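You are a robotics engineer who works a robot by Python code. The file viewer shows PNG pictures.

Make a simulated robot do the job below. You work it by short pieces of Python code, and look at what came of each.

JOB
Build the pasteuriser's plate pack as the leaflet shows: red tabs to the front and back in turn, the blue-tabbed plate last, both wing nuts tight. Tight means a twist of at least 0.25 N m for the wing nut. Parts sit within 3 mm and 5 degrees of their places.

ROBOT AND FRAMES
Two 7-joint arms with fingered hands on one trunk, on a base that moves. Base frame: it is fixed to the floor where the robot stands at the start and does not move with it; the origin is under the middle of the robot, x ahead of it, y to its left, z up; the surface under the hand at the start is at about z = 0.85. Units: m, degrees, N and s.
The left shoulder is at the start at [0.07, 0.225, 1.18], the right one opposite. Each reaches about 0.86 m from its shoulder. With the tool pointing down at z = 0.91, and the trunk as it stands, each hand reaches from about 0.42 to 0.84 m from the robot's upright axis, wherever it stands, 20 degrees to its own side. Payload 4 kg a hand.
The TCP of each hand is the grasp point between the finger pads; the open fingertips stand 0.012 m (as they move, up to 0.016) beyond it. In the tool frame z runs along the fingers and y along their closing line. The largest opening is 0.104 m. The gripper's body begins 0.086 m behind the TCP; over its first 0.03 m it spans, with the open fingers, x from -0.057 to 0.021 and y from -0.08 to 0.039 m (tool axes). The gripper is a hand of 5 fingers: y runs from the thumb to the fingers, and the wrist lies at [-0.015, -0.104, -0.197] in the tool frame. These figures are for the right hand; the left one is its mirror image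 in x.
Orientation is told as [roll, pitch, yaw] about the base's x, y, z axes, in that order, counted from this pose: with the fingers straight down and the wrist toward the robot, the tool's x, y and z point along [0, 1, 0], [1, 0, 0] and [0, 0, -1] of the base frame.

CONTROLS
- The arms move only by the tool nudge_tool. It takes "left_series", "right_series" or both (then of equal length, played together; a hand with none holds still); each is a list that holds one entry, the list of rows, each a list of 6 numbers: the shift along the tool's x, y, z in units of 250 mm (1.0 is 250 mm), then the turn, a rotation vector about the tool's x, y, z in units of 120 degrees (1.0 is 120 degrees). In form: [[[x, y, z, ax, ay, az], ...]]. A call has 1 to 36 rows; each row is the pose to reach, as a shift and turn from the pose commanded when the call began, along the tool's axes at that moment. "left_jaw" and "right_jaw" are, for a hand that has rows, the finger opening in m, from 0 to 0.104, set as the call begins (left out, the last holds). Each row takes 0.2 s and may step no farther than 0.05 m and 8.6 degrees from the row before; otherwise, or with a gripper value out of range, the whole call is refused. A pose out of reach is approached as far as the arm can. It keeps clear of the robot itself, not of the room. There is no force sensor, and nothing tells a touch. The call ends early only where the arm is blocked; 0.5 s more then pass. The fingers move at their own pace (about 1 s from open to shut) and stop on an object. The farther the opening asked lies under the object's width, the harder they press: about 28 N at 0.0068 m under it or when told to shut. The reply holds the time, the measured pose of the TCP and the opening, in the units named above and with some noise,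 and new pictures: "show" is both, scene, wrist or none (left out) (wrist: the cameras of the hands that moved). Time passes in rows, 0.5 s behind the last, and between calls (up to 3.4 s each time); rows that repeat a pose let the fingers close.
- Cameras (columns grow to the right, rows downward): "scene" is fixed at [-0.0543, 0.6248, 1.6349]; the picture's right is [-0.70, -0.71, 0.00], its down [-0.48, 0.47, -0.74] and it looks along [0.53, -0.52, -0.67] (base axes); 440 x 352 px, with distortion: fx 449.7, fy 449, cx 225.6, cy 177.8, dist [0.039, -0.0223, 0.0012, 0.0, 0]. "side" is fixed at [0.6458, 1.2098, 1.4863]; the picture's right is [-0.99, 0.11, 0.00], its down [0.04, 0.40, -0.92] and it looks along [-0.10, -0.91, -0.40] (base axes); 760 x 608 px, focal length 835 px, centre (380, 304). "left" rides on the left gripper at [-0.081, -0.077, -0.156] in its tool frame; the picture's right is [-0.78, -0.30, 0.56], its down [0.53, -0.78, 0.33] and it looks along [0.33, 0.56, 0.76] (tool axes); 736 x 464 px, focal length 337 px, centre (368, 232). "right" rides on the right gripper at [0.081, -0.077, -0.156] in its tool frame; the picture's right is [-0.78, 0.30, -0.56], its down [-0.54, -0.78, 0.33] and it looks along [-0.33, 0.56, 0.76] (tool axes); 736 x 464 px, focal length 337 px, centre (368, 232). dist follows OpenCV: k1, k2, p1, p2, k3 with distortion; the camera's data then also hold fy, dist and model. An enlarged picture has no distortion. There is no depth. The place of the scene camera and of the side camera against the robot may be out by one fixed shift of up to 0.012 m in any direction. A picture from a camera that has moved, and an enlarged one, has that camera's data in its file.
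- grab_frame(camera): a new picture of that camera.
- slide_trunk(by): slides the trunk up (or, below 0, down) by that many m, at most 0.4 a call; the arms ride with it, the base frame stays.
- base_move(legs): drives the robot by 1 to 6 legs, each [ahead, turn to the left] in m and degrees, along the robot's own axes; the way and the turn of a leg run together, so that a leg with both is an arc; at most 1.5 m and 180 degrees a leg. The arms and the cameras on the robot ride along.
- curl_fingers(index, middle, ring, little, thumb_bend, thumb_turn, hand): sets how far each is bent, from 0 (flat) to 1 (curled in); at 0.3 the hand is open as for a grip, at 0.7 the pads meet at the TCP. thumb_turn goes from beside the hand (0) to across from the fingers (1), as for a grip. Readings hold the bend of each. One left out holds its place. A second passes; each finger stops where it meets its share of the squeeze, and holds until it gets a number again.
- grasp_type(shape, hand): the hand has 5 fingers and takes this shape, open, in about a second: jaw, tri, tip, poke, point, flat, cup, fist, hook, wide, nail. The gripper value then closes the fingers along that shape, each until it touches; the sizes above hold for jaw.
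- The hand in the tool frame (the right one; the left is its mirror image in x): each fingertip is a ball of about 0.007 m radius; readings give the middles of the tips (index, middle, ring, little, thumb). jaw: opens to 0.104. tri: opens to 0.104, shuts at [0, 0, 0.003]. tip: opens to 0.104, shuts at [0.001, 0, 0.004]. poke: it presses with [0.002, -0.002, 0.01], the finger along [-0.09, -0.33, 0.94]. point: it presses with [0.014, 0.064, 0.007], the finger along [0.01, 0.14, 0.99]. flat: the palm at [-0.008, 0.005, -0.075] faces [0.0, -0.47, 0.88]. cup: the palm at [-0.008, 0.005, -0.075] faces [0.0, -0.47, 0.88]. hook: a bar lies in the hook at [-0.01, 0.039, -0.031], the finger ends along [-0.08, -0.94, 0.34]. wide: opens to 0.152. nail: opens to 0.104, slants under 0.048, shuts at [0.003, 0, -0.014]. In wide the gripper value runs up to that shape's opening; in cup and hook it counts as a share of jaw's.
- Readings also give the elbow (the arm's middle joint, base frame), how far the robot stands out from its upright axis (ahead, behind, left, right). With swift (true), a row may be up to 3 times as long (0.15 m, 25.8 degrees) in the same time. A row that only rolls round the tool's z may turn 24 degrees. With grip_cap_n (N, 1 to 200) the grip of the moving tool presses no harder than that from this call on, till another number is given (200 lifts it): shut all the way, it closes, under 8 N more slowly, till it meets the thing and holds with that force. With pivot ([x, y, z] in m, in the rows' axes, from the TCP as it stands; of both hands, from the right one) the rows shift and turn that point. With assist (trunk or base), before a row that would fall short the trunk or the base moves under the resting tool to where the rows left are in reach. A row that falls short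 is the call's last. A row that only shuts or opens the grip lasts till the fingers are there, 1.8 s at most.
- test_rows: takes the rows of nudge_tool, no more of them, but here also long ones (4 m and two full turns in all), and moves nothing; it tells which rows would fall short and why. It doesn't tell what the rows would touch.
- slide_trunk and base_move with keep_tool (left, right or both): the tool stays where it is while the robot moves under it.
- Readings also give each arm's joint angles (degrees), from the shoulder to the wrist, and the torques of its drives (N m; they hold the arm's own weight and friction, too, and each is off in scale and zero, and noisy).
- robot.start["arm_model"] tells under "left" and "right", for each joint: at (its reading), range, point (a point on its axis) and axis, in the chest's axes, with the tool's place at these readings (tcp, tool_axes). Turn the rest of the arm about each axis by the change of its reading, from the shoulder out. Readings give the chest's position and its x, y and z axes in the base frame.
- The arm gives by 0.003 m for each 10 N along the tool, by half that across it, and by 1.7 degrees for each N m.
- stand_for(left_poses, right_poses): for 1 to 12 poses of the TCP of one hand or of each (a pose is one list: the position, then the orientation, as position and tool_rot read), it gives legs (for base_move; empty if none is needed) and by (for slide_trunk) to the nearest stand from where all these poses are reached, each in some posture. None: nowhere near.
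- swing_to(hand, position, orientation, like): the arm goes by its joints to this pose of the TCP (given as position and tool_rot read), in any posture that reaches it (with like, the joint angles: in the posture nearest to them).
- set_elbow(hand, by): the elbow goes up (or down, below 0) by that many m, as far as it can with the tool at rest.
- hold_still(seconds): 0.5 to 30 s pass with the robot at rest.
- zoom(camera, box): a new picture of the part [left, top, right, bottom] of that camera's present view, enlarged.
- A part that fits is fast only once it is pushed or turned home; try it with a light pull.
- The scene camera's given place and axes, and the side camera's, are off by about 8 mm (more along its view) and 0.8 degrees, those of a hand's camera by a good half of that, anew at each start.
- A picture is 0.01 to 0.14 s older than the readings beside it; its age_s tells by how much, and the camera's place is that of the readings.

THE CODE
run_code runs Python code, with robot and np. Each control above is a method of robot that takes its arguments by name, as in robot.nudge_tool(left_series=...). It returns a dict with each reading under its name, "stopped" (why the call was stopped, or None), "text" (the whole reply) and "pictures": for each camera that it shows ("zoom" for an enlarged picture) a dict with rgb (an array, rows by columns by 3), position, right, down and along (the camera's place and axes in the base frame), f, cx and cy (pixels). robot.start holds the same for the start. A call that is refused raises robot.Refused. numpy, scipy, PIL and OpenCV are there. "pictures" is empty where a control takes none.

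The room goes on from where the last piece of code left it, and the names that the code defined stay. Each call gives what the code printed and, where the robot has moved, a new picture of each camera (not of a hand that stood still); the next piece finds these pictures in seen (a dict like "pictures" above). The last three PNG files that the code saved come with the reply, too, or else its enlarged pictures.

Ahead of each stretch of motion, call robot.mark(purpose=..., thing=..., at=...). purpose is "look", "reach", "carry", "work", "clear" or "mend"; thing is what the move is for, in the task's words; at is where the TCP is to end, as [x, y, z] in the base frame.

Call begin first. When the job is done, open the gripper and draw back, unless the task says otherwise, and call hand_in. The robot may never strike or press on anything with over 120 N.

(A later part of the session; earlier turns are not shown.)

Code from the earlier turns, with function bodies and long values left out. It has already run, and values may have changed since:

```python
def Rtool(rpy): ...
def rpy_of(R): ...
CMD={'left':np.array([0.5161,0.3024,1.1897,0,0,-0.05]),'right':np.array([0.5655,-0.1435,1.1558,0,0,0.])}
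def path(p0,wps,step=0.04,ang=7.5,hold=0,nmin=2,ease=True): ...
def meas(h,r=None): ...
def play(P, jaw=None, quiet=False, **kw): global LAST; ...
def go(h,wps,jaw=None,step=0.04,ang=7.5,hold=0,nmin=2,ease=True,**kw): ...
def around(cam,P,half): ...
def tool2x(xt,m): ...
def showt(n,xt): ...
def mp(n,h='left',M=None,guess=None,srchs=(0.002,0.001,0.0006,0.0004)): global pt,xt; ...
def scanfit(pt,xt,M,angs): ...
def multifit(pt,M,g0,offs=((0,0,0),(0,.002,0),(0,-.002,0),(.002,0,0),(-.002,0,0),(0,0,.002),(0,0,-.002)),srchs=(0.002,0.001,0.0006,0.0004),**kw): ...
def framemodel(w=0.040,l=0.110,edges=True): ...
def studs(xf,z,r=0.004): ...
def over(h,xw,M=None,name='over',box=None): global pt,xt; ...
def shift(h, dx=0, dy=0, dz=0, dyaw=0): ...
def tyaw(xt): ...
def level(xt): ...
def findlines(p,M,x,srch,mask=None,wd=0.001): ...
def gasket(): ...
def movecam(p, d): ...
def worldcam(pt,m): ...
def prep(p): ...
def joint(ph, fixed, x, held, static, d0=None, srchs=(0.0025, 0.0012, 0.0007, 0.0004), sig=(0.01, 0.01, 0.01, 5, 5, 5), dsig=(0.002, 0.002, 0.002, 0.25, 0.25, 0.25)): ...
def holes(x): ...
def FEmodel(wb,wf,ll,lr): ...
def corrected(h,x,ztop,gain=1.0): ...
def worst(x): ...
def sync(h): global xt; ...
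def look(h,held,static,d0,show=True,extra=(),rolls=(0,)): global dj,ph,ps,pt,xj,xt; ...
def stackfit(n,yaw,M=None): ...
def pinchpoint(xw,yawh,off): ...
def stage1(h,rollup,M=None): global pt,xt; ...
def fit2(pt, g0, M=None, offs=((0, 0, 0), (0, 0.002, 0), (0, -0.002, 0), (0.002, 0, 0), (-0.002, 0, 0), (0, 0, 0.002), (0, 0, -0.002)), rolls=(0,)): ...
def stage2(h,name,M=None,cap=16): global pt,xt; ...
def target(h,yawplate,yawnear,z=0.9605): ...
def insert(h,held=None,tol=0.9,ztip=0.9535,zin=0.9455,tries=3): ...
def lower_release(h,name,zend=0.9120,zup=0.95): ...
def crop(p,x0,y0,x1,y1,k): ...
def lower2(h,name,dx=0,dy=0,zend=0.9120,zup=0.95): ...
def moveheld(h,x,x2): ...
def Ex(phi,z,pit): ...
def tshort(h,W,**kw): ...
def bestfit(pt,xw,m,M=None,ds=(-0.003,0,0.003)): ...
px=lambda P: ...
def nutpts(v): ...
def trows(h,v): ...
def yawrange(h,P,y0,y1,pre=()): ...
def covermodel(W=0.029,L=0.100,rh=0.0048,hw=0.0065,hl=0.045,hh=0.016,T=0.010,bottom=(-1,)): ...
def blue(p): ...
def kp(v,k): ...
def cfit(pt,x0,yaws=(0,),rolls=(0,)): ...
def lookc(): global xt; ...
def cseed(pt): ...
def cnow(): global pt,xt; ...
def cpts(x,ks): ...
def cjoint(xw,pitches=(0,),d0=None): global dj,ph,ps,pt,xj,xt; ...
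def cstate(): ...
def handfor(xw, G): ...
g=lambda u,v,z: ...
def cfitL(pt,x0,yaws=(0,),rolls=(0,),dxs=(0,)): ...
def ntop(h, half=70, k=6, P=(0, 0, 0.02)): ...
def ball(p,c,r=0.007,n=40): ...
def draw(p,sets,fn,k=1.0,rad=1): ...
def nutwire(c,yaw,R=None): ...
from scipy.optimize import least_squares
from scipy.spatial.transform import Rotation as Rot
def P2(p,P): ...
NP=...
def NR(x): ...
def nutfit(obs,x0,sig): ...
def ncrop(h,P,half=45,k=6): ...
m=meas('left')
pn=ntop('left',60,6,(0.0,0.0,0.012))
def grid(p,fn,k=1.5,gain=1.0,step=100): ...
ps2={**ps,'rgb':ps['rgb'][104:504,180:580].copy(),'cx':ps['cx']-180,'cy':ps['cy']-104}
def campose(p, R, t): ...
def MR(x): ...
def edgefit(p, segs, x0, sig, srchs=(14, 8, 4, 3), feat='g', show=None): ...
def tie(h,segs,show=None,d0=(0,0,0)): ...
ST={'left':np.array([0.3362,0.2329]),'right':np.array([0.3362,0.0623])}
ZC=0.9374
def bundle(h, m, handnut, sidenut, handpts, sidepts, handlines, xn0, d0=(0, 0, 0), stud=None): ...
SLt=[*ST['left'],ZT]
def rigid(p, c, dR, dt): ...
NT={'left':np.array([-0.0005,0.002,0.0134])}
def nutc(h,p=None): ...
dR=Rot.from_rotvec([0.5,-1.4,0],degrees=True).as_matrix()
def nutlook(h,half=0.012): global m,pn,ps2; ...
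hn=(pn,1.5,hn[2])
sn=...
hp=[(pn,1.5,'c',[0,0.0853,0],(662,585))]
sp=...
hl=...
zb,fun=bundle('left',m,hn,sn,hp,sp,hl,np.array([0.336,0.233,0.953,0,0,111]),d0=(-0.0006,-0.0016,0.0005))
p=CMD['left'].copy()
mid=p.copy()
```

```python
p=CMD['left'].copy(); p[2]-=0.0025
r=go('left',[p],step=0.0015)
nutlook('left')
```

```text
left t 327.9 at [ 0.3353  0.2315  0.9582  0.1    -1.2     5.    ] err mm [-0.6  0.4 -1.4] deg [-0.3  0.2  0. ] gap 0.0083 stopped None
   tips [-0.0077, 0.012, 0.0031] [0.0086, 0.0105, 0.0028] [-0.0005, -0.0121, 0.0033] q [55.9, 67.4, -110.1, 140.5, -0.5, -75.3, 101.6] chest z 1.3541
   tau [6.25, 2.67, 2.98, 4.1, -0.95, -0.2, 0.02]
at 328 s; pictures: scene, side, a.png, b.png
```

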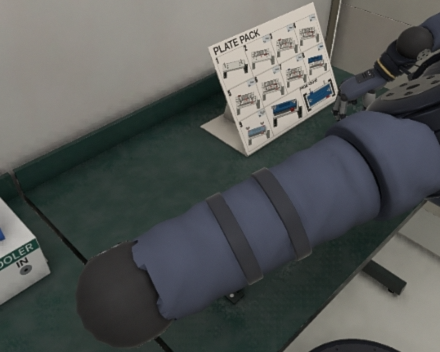

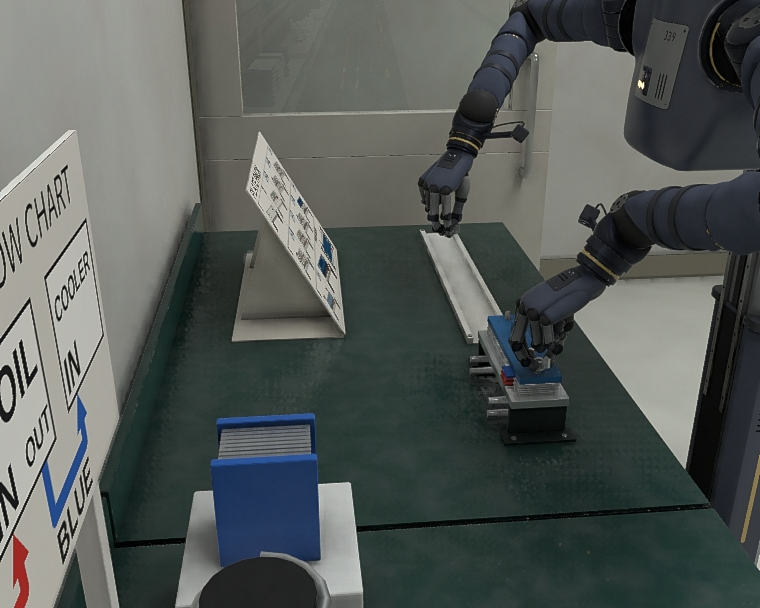

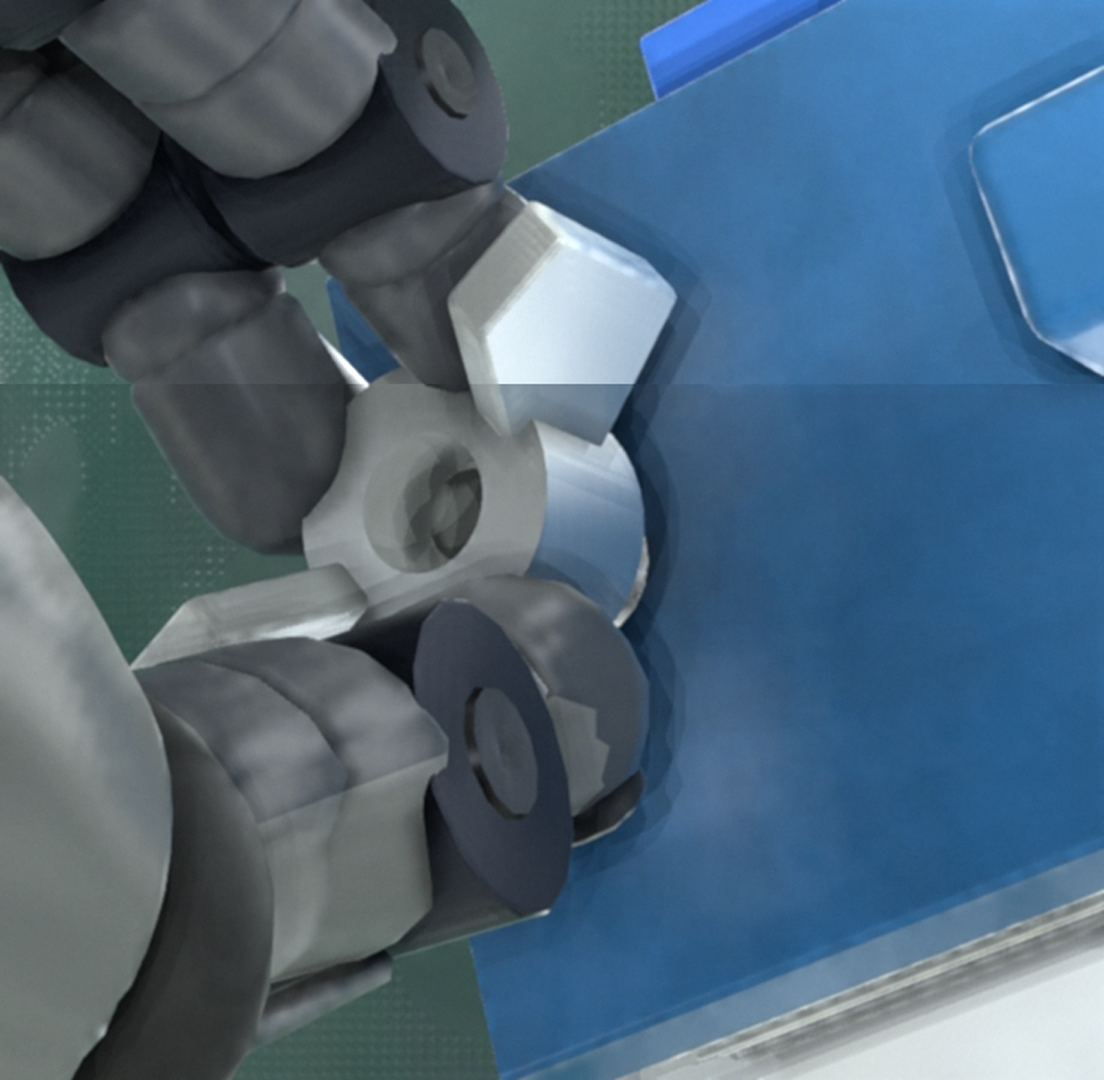

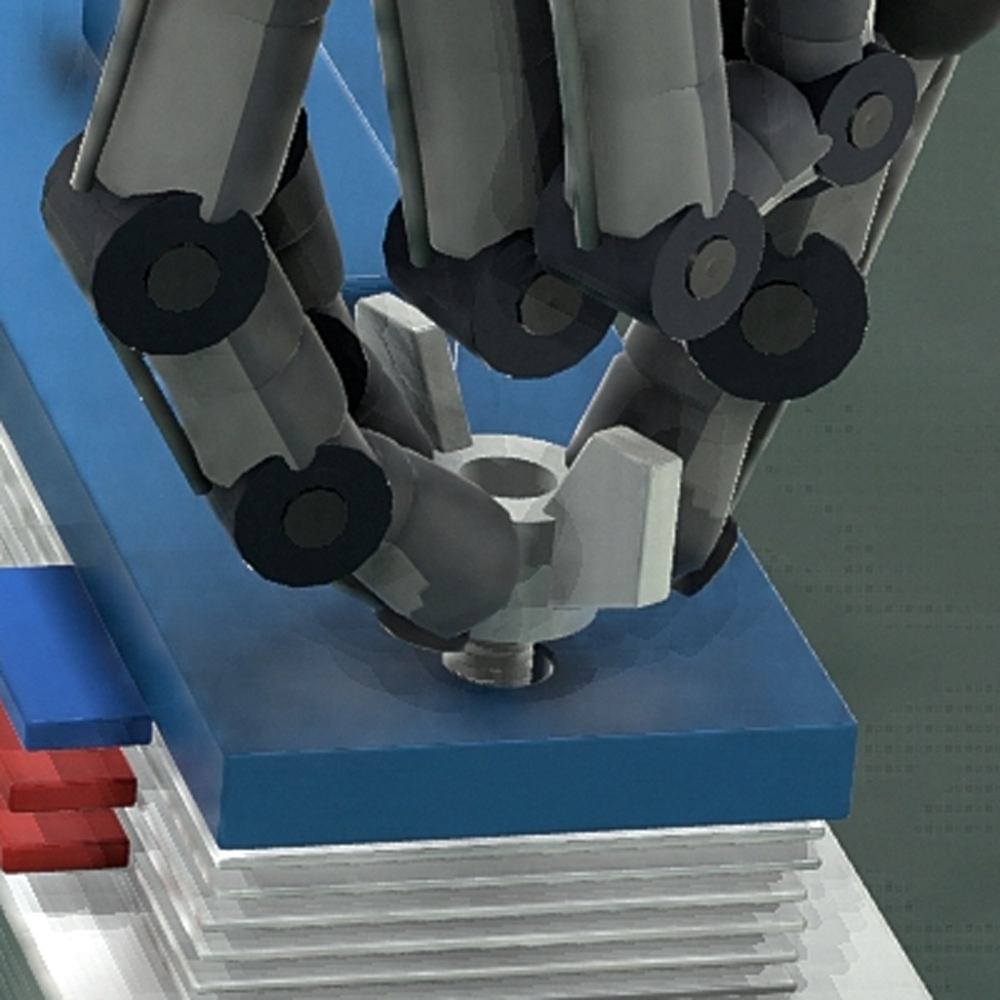

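```python
p=CMD['left'].copy(); p[2]-=0.004
r=go('left',[p],step=0.002)
nutlook('left')
```

```text
left t 329.1 at [ 0.3354  0.2312  0.9547  0.1    -1.3     5.    ] err mm [-0.5  0.1 -0.9] deg [-0.3  0.1  0. ] gap 0.0101 stopped None
   tips [-0.0077, 0.012, 0.0031] [0.0086, 0.0105, 0.0028] [-0.0005, -0.0121, 0.0033] q [55.5, 67.1, -110.1, 140.0, -1.0, -75.0, 101.8] chest z 1.3541
   tau [4.86, 2.62, 2.2, 2.91, -0.5, 0.16, 0.0]
at 329 s; pictures: scene, side, a.png, b.png
```

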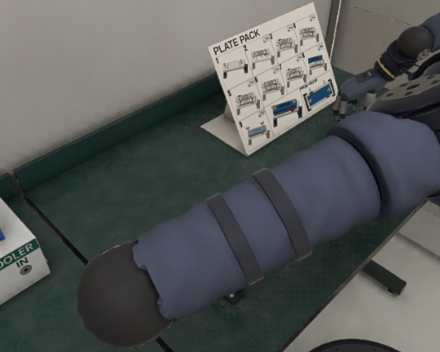

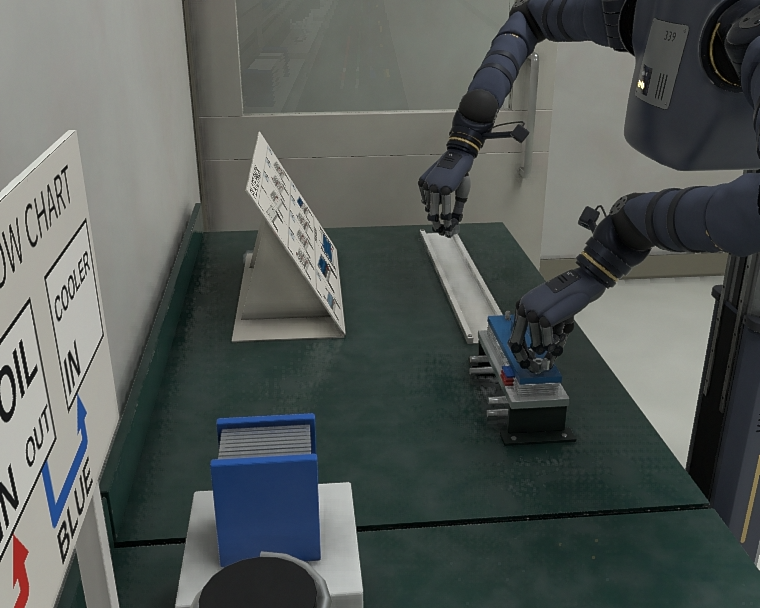

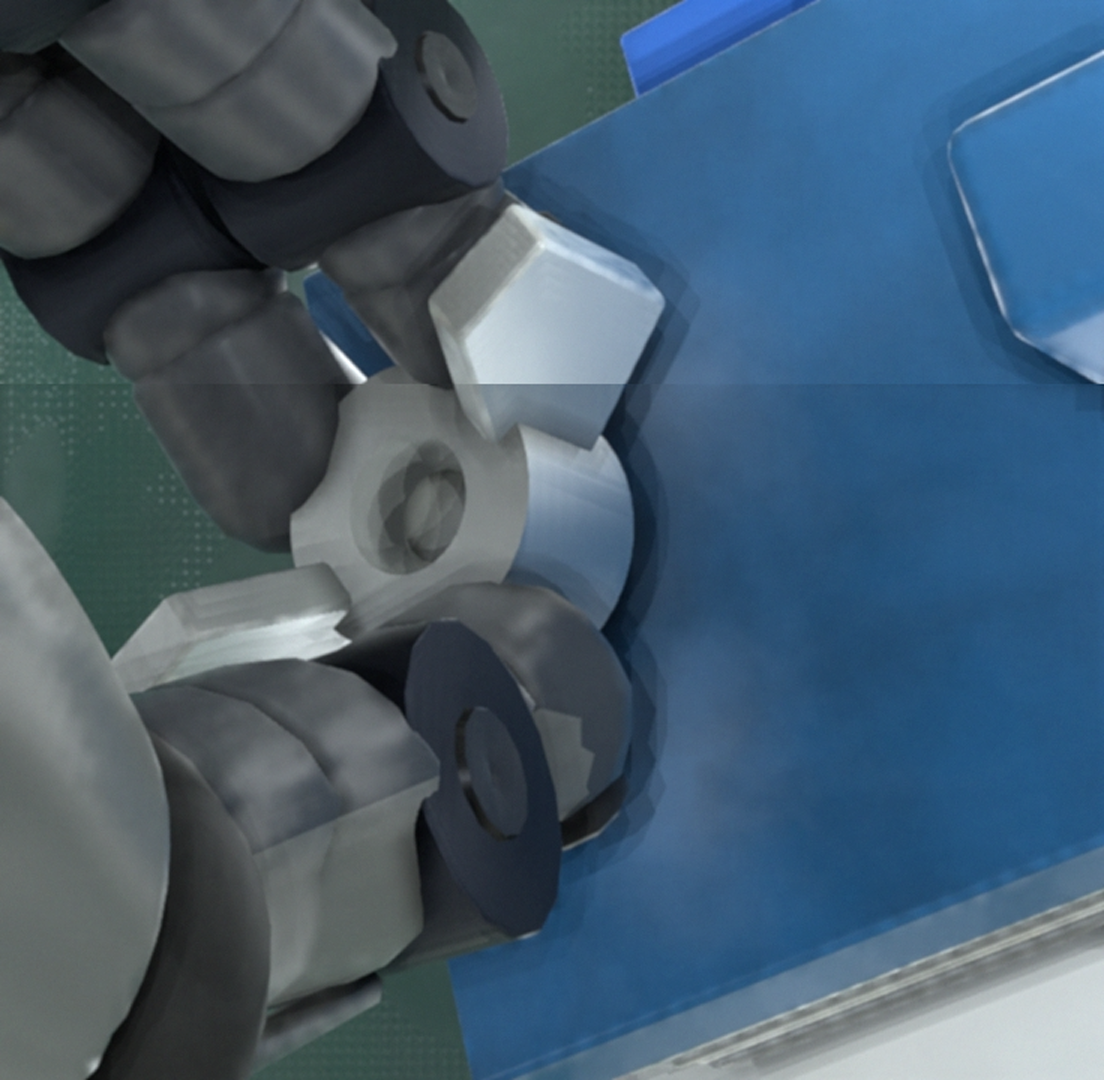

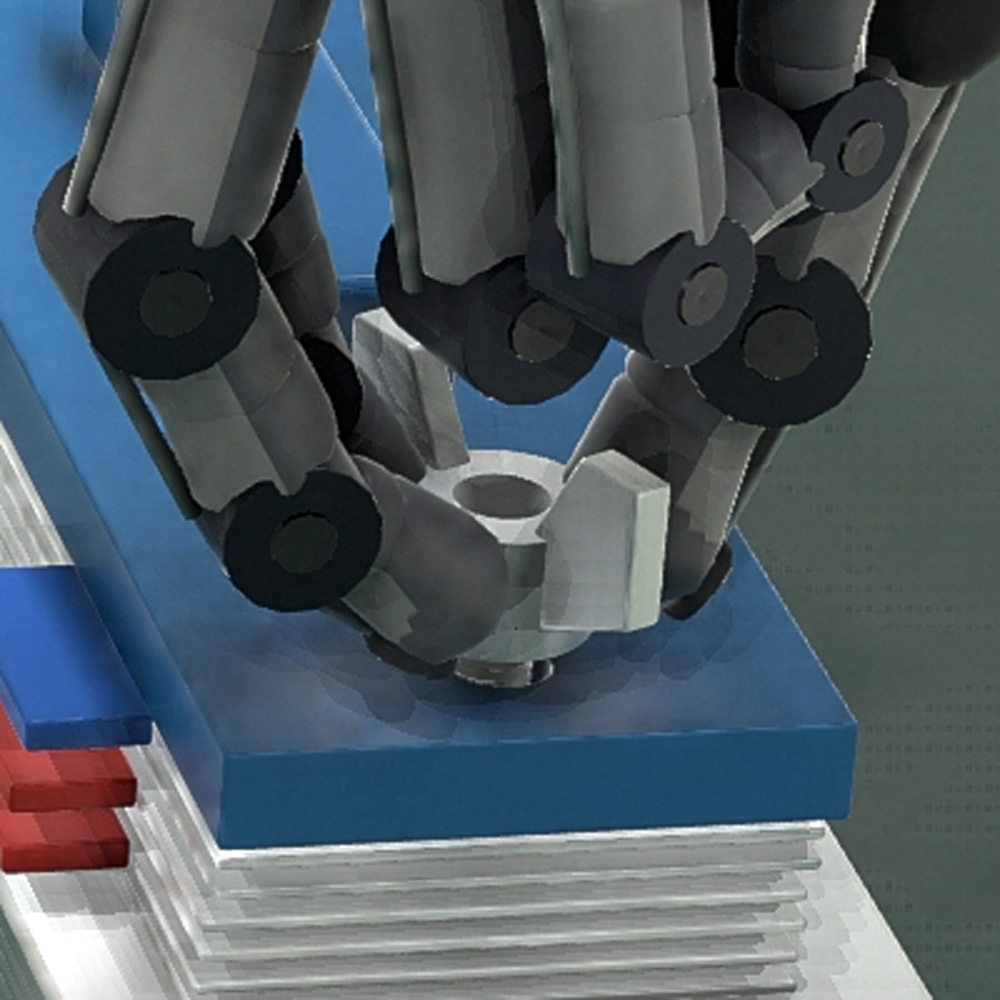

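```python
robot.mark(purpose='work',thing='left wing nut',at=[0.336,0.232,0.952])
def turnposes(h,deg,dz,per=8.3,ease=True,p0=None,c=None):
    p0=CMD[h].copy() if p0 is None else p0; c=nutc(h,p0) if c is None else c
    n=int(np.ceil(abs(deg)/per)); s=np.arange(1,n+1)/n
    if ease and n>3:
        w=np.ones(n+1); w[0]=w[-1]=0.5; s=np.cumsum(w)/w.sum()
    out=[]; prev=p0
    for f in s:
        q=rigid(p0,c,Rot.from_rotvec([0,0,deg*f],degrees=True).as_matrix(),[0,0,dz*f]); q[5]+=360*np.round((p0[5]+deg*f-q[5])/360); out.append(q)
    return out
P=turnposes('left',-130,-0.0005)
print(len(P),np.round(P[-1],4))
r=play({'left':P})
nutlook('left')
```

```text
17 [   0.34      0.2326    0.9551    0.3762   -1.4382 -125.0047]
left t 332.8 at [   0.3389    0.2322    0.9544    0.7      -1.3    -124.7   ] err mm [-1.1 -0.4 -0.7] deg [0.3 0.1 0.3] gap 0.0103 stopped None
   tips [-0.0087, 0.012, 0.0041] [0.0086, 0.0105, 0.0028] [-0.0006, -0.0107, 0.0033] q [79.8, 62.5, -115.8, 108.1, 118.6, -55.6, -99.3] chest z 1.3526
   tau [9.95, -0.2, 4.5, 0.18, -0.04, -0.05, -0.09]
at 333 s; pictures: scene, left, side, a.png, b.png
```

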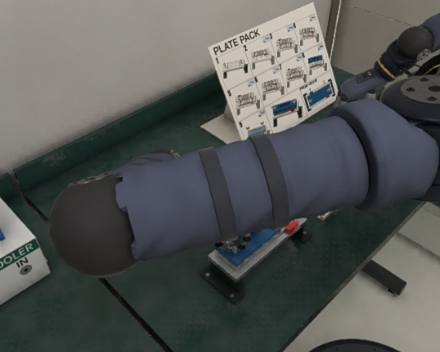

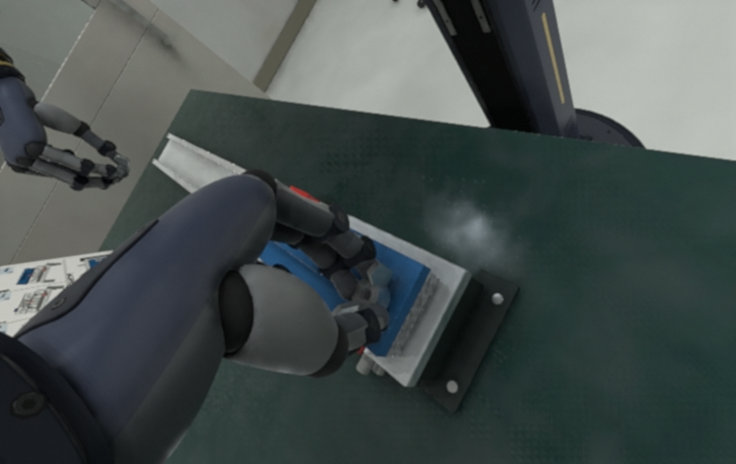

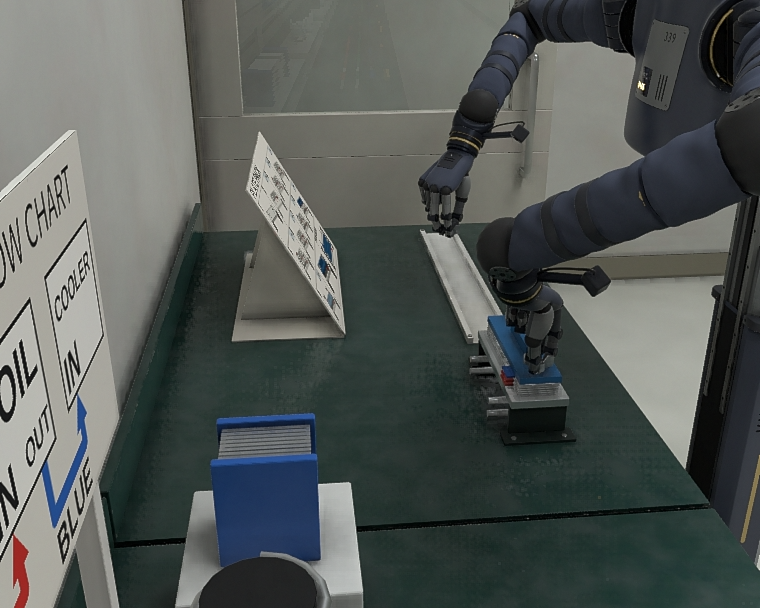

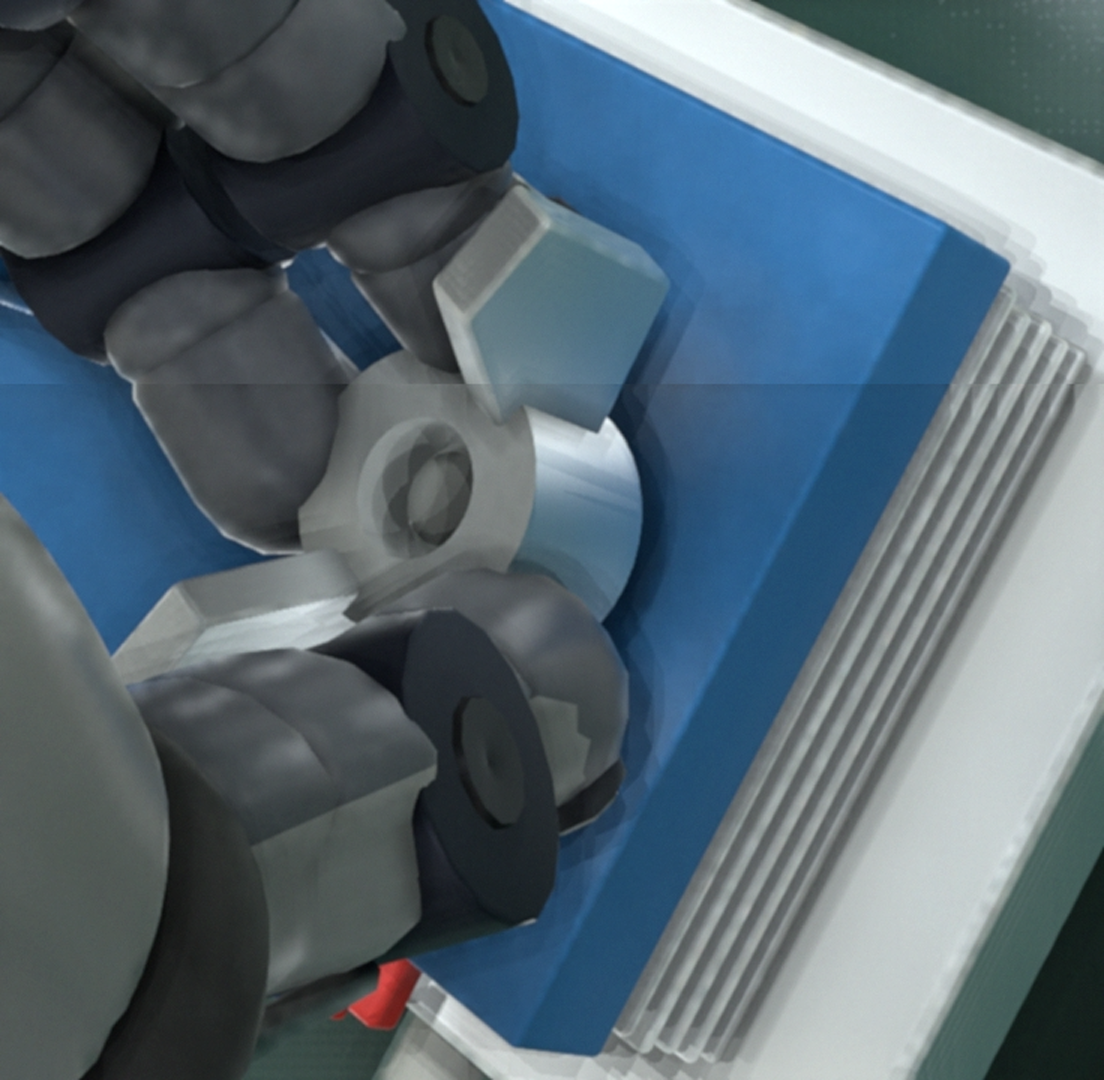

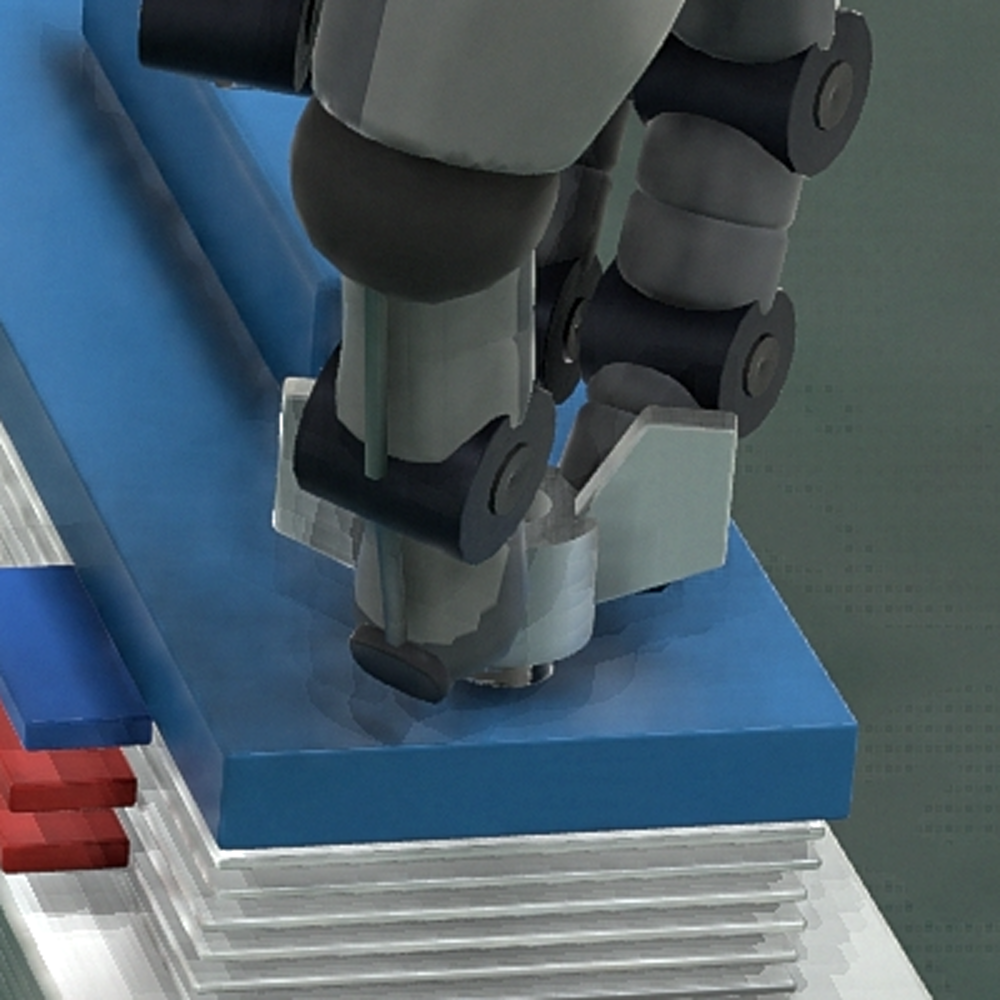

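```python
P=turnposes('left',-150,-0.0008)
print(len(P),np.round(P[-1],4)); print(tshort('left',[P[5],P[11],P[-1]]))
r=play({'left':P})
nutlook('left')
```

```text
20 [   0.3377    0.2286    0.9543    0.3762   -1.4382 -275.0047]
every row is in reach
left t 337.1 at [ 0.3375  0.2306  0.9541  0.7    -1.5    85.5   ] err mm [-0.2  2.  -0.2] deg [ 0.3 -0.1  0.5] gap 0.0094 stopped None
   tips [-0.0078, 0.0135, 0.0035] [0.0086, 0.0105, 0.0028] [0.0009, -0.01, 0.0024] q [88.9, 27.1, -134.9, 123.5, 68.1, -92.0, -170.6] chest z 1.3574
   tau [12.49, -1.72, 2.71, 1.03, -0.33, -0.42, -0.04]
at 337 s; pictures: scene, left, side, a.png, b.png
```

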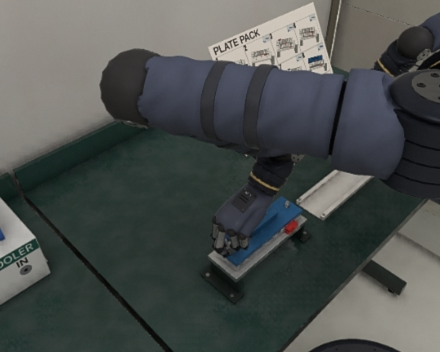

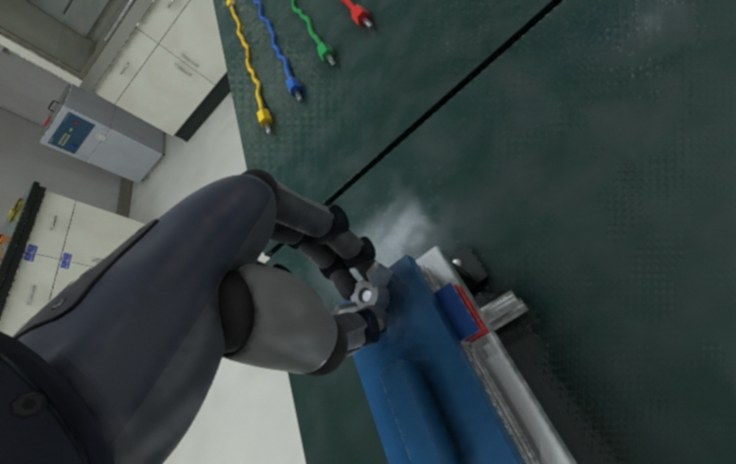

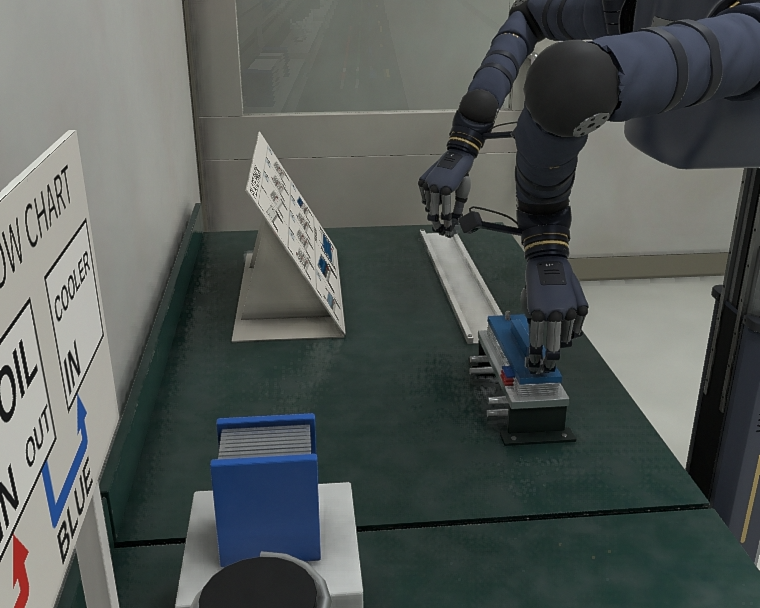

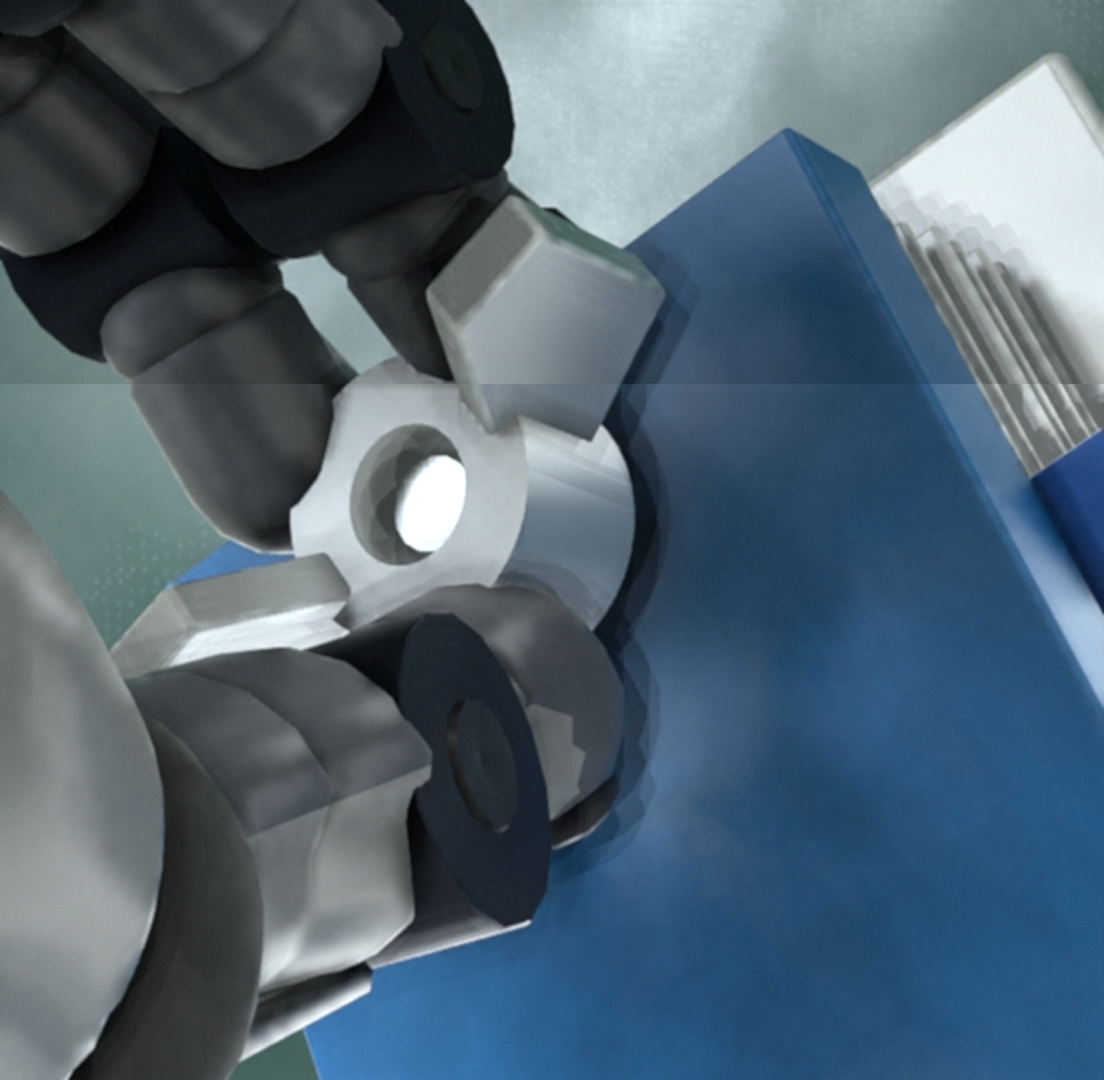

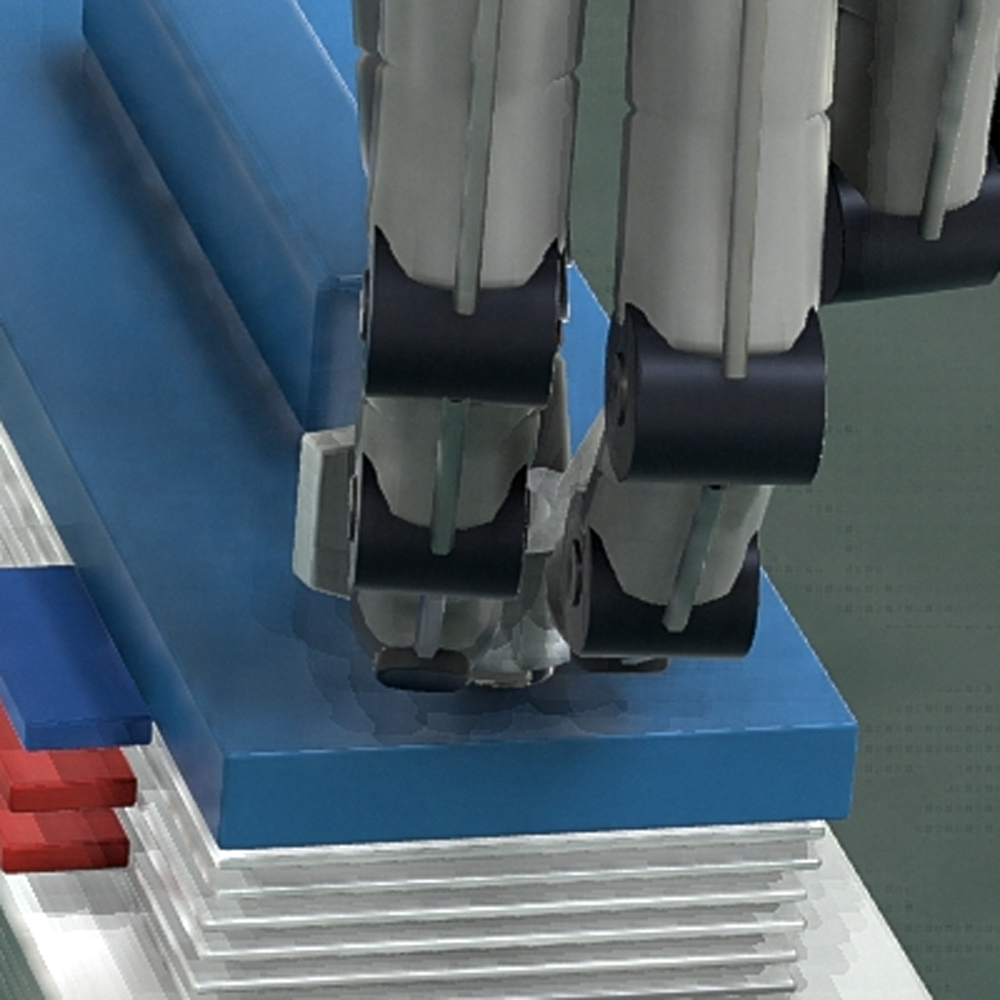

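```python
h='left'
robot.mark(purpose='reach',thing='left wing nut',at=[0.336,0.25,0.962])
p=CMD[h].copy(); p[1]+=0.001
up1=p.copy(); up1[2]=0.980
P=[p,p]+list(path(p,[up1,[0.337,0.232,0.990,0,0,-180]],step=0.012,ang=8.3))
r=play({h:P},{h:0.03})
r=robot.grasp_type(shape='poke',hand='left'); LAST=r
print(r['left_fingertips'],r['left_bend'],r['left_finger_gap'])
m=meas(h); pn=ntop(h,80,4,(0.0,0.0,0.025)); grid(pn,'a.png',1.5,1.4)
ps=around('side',[*ST[h],0.955],0.012)
ps2={**ps,'rgb':ps['rgb'][104:504,180:580].copy(),'cx':ps['cx']-180,'cy':ps['cy']-104}
grid(ps2,'b.png',2.5,1.6)
grid(around('side',[*ST[h],1.0],0.06),'c.png',1.2,1.4)
```

```text
left t 340.9 at [   0.3358    0.234     0.9893   -0.1      -0.3    -179.9   ] err mm [-1.2  2.  -0.7] deg [-0.1 -0.3  0.1] gap 0.0294 stopped None
   tips [-0.0085, 0.0223, 0.004] [0.0088, 0.0217, 0.0044] [-0.0002, -0.0224, 0.0033] q [86.2, 47.2, -117.6, 107.8, 110.6, -82.0, -126.2] chest z 1.3585
   tau [12.34, -1.08, 4.85, 1.0, 0.33, -0.41, 0.04]
[[-0.0009, 0.007, 0.0045], [0.0095, -0.0035, -0.0418], [0.0247, -0.0066, -0.0487], [0.0382, -0.0075, -0.0554], [-0.0101, 0.0001, -0.0387]] [0.65, 0.9, 0.91, 0.92, 1.0, 0.95] 0.0
at 343 s; pictures: scene, left, side, a.png, b.png, c.png
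```

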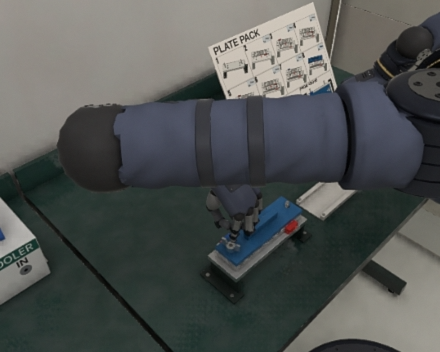

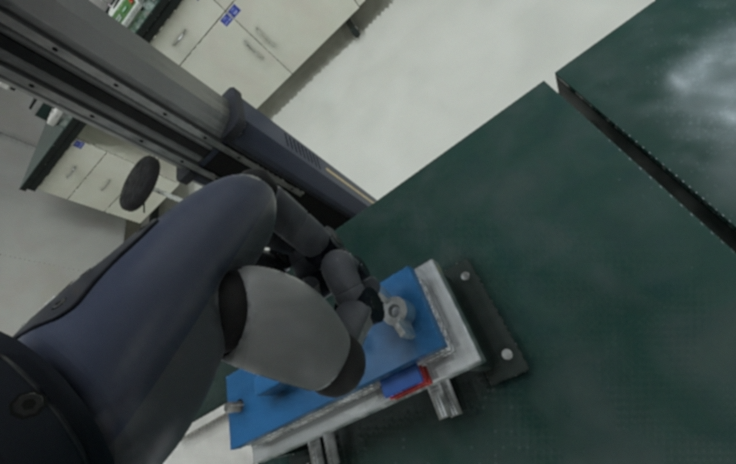

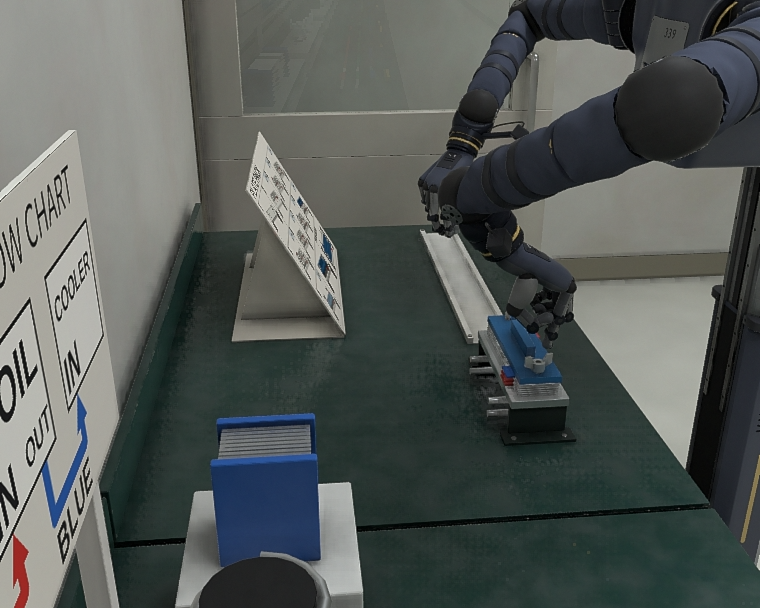

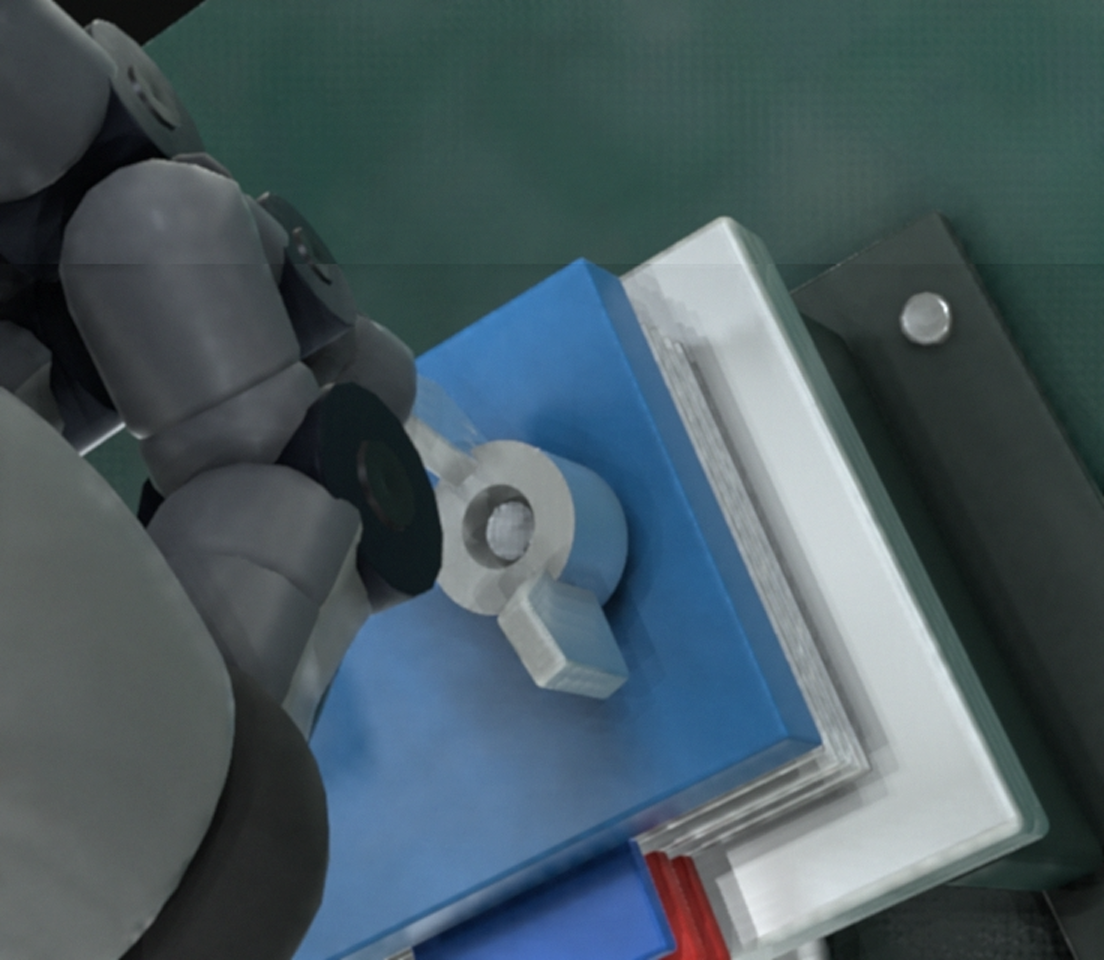

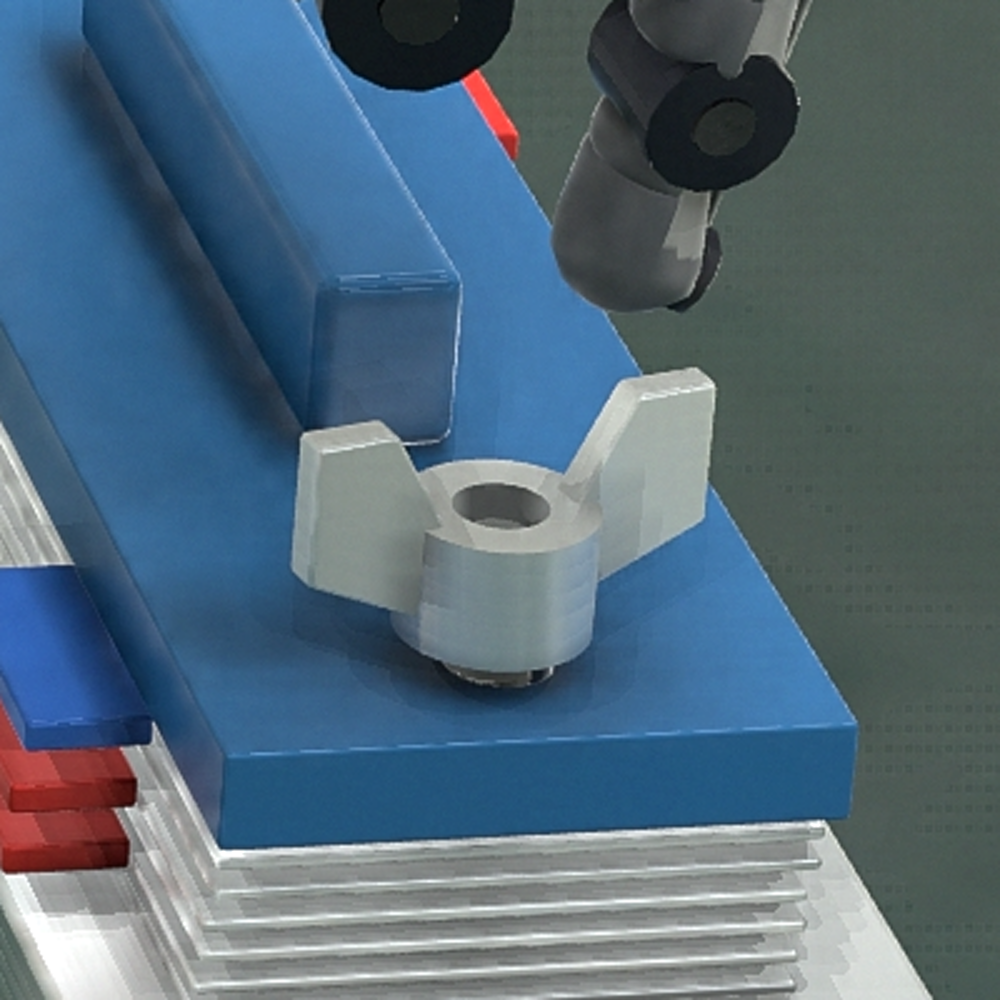

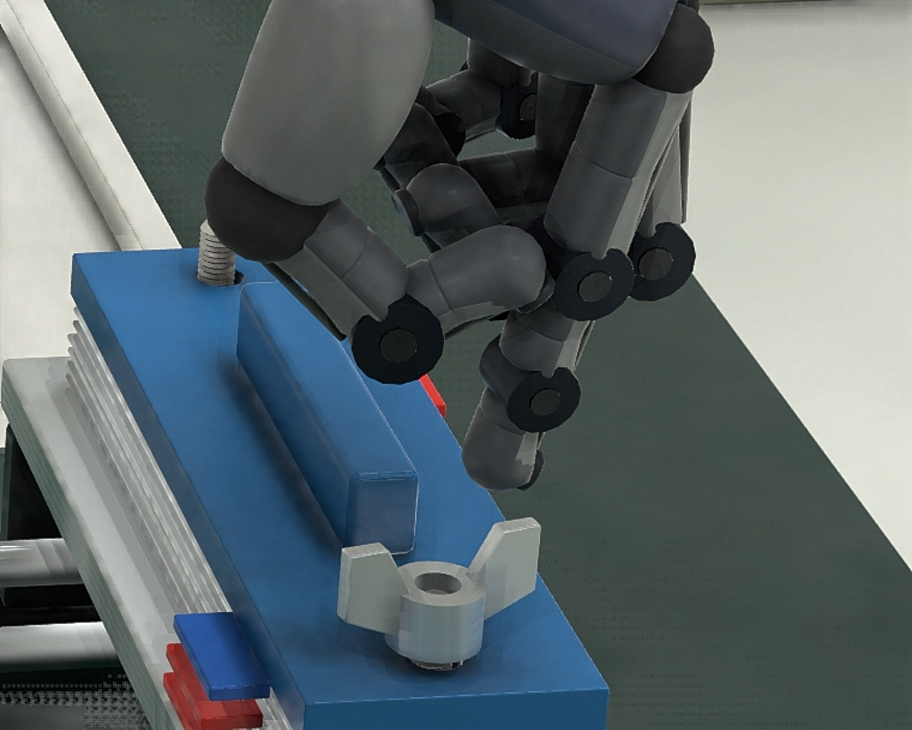

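```python
def nutstate(p,k,pk,stud,yaw0,ref):
    # ref: picks of the cover's top corners at the +y end, to take out the picture's own offset
    off=np.mean([((np.array(uv)+.5)/k-.5)-P2(p,P)[0] for P,uv in ref],0)
    f=lambda z: np.concatenate([P2(p,NR([0,0,0,0,0,z[1]])@np.array(NP[n])+[ST[stud][0]+z[2],ST[stud][1],z[0]])[0]+off-((np.array(uv)+.5)/k-.5) for n,uv in pk.items()])
    s=least_squares(f,[0.942,yaw0,0],x_scale=[1e-3,1,1e-3])
    print('gap mm',round((s.x[0]-ZC)*1000,2),'yaw',round(s.x[1],1),'dx',round(s.x[2]*1000,2),'rms',round(np.sqrt(np.mean(s.fun**2)),2),'off',np.round(off,1)); return s.x
REFL=[([0.3352+0.029,0.2476,ZC],(227,756)),([0.3352-0.029,0.2476,ZC],(858,722))]
pk={'o++':(316,448),'o+-':(301,433),'i++':(398,434),'i+-':(382,421),'b++':(308,588),'b+-':(293,573),'o-+':(717,385),'o--':(697,367),'i-+':(640,395),'i--':(620,379),'b-+':(705,520),'c':(501,505)}
z1=nutstate(ps2,2.5,pk,'left',20,REFL)
pk0={'o++':(670,484),'o+-':(637,492),'i++':(613,449),'i+-':(580,458),'b++':(658,625),'b+-':(626,632),'o-+':(384,307),'o--':(356,314),'c':(502,495)}
z0=nutstate(ps2,2.5,pk0,'left',111,REFL)
r=robot.grab_frame(camera='left'); print([k for k in r.keys()])
tip=np.array(LAST['left_fingertips'][0]); m=meas('left'); tw=Rtool(m[3:])@tip+m[:3]; print(tw)
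draw(ps2,[(ball(ps2,tw),(255,0,0)),(nutwire([*ST['left'],z1[0]],z1[1]),(255,255,0))],'a.png',k=2.5)
```

```text
gap mm 3.86 yaw 12.6 dx -0.02 rms 0.97 off [ 0.6 -4.7]
gap mm 4.87 yaw 113.5 dx 0.06 rms 0.73 off [ 0.6 -4.7]
['stopped', 'text', 'taken', 'pictures']
[0.329  0.2348 0.9846]
at 343 s; pictures: a.png
```

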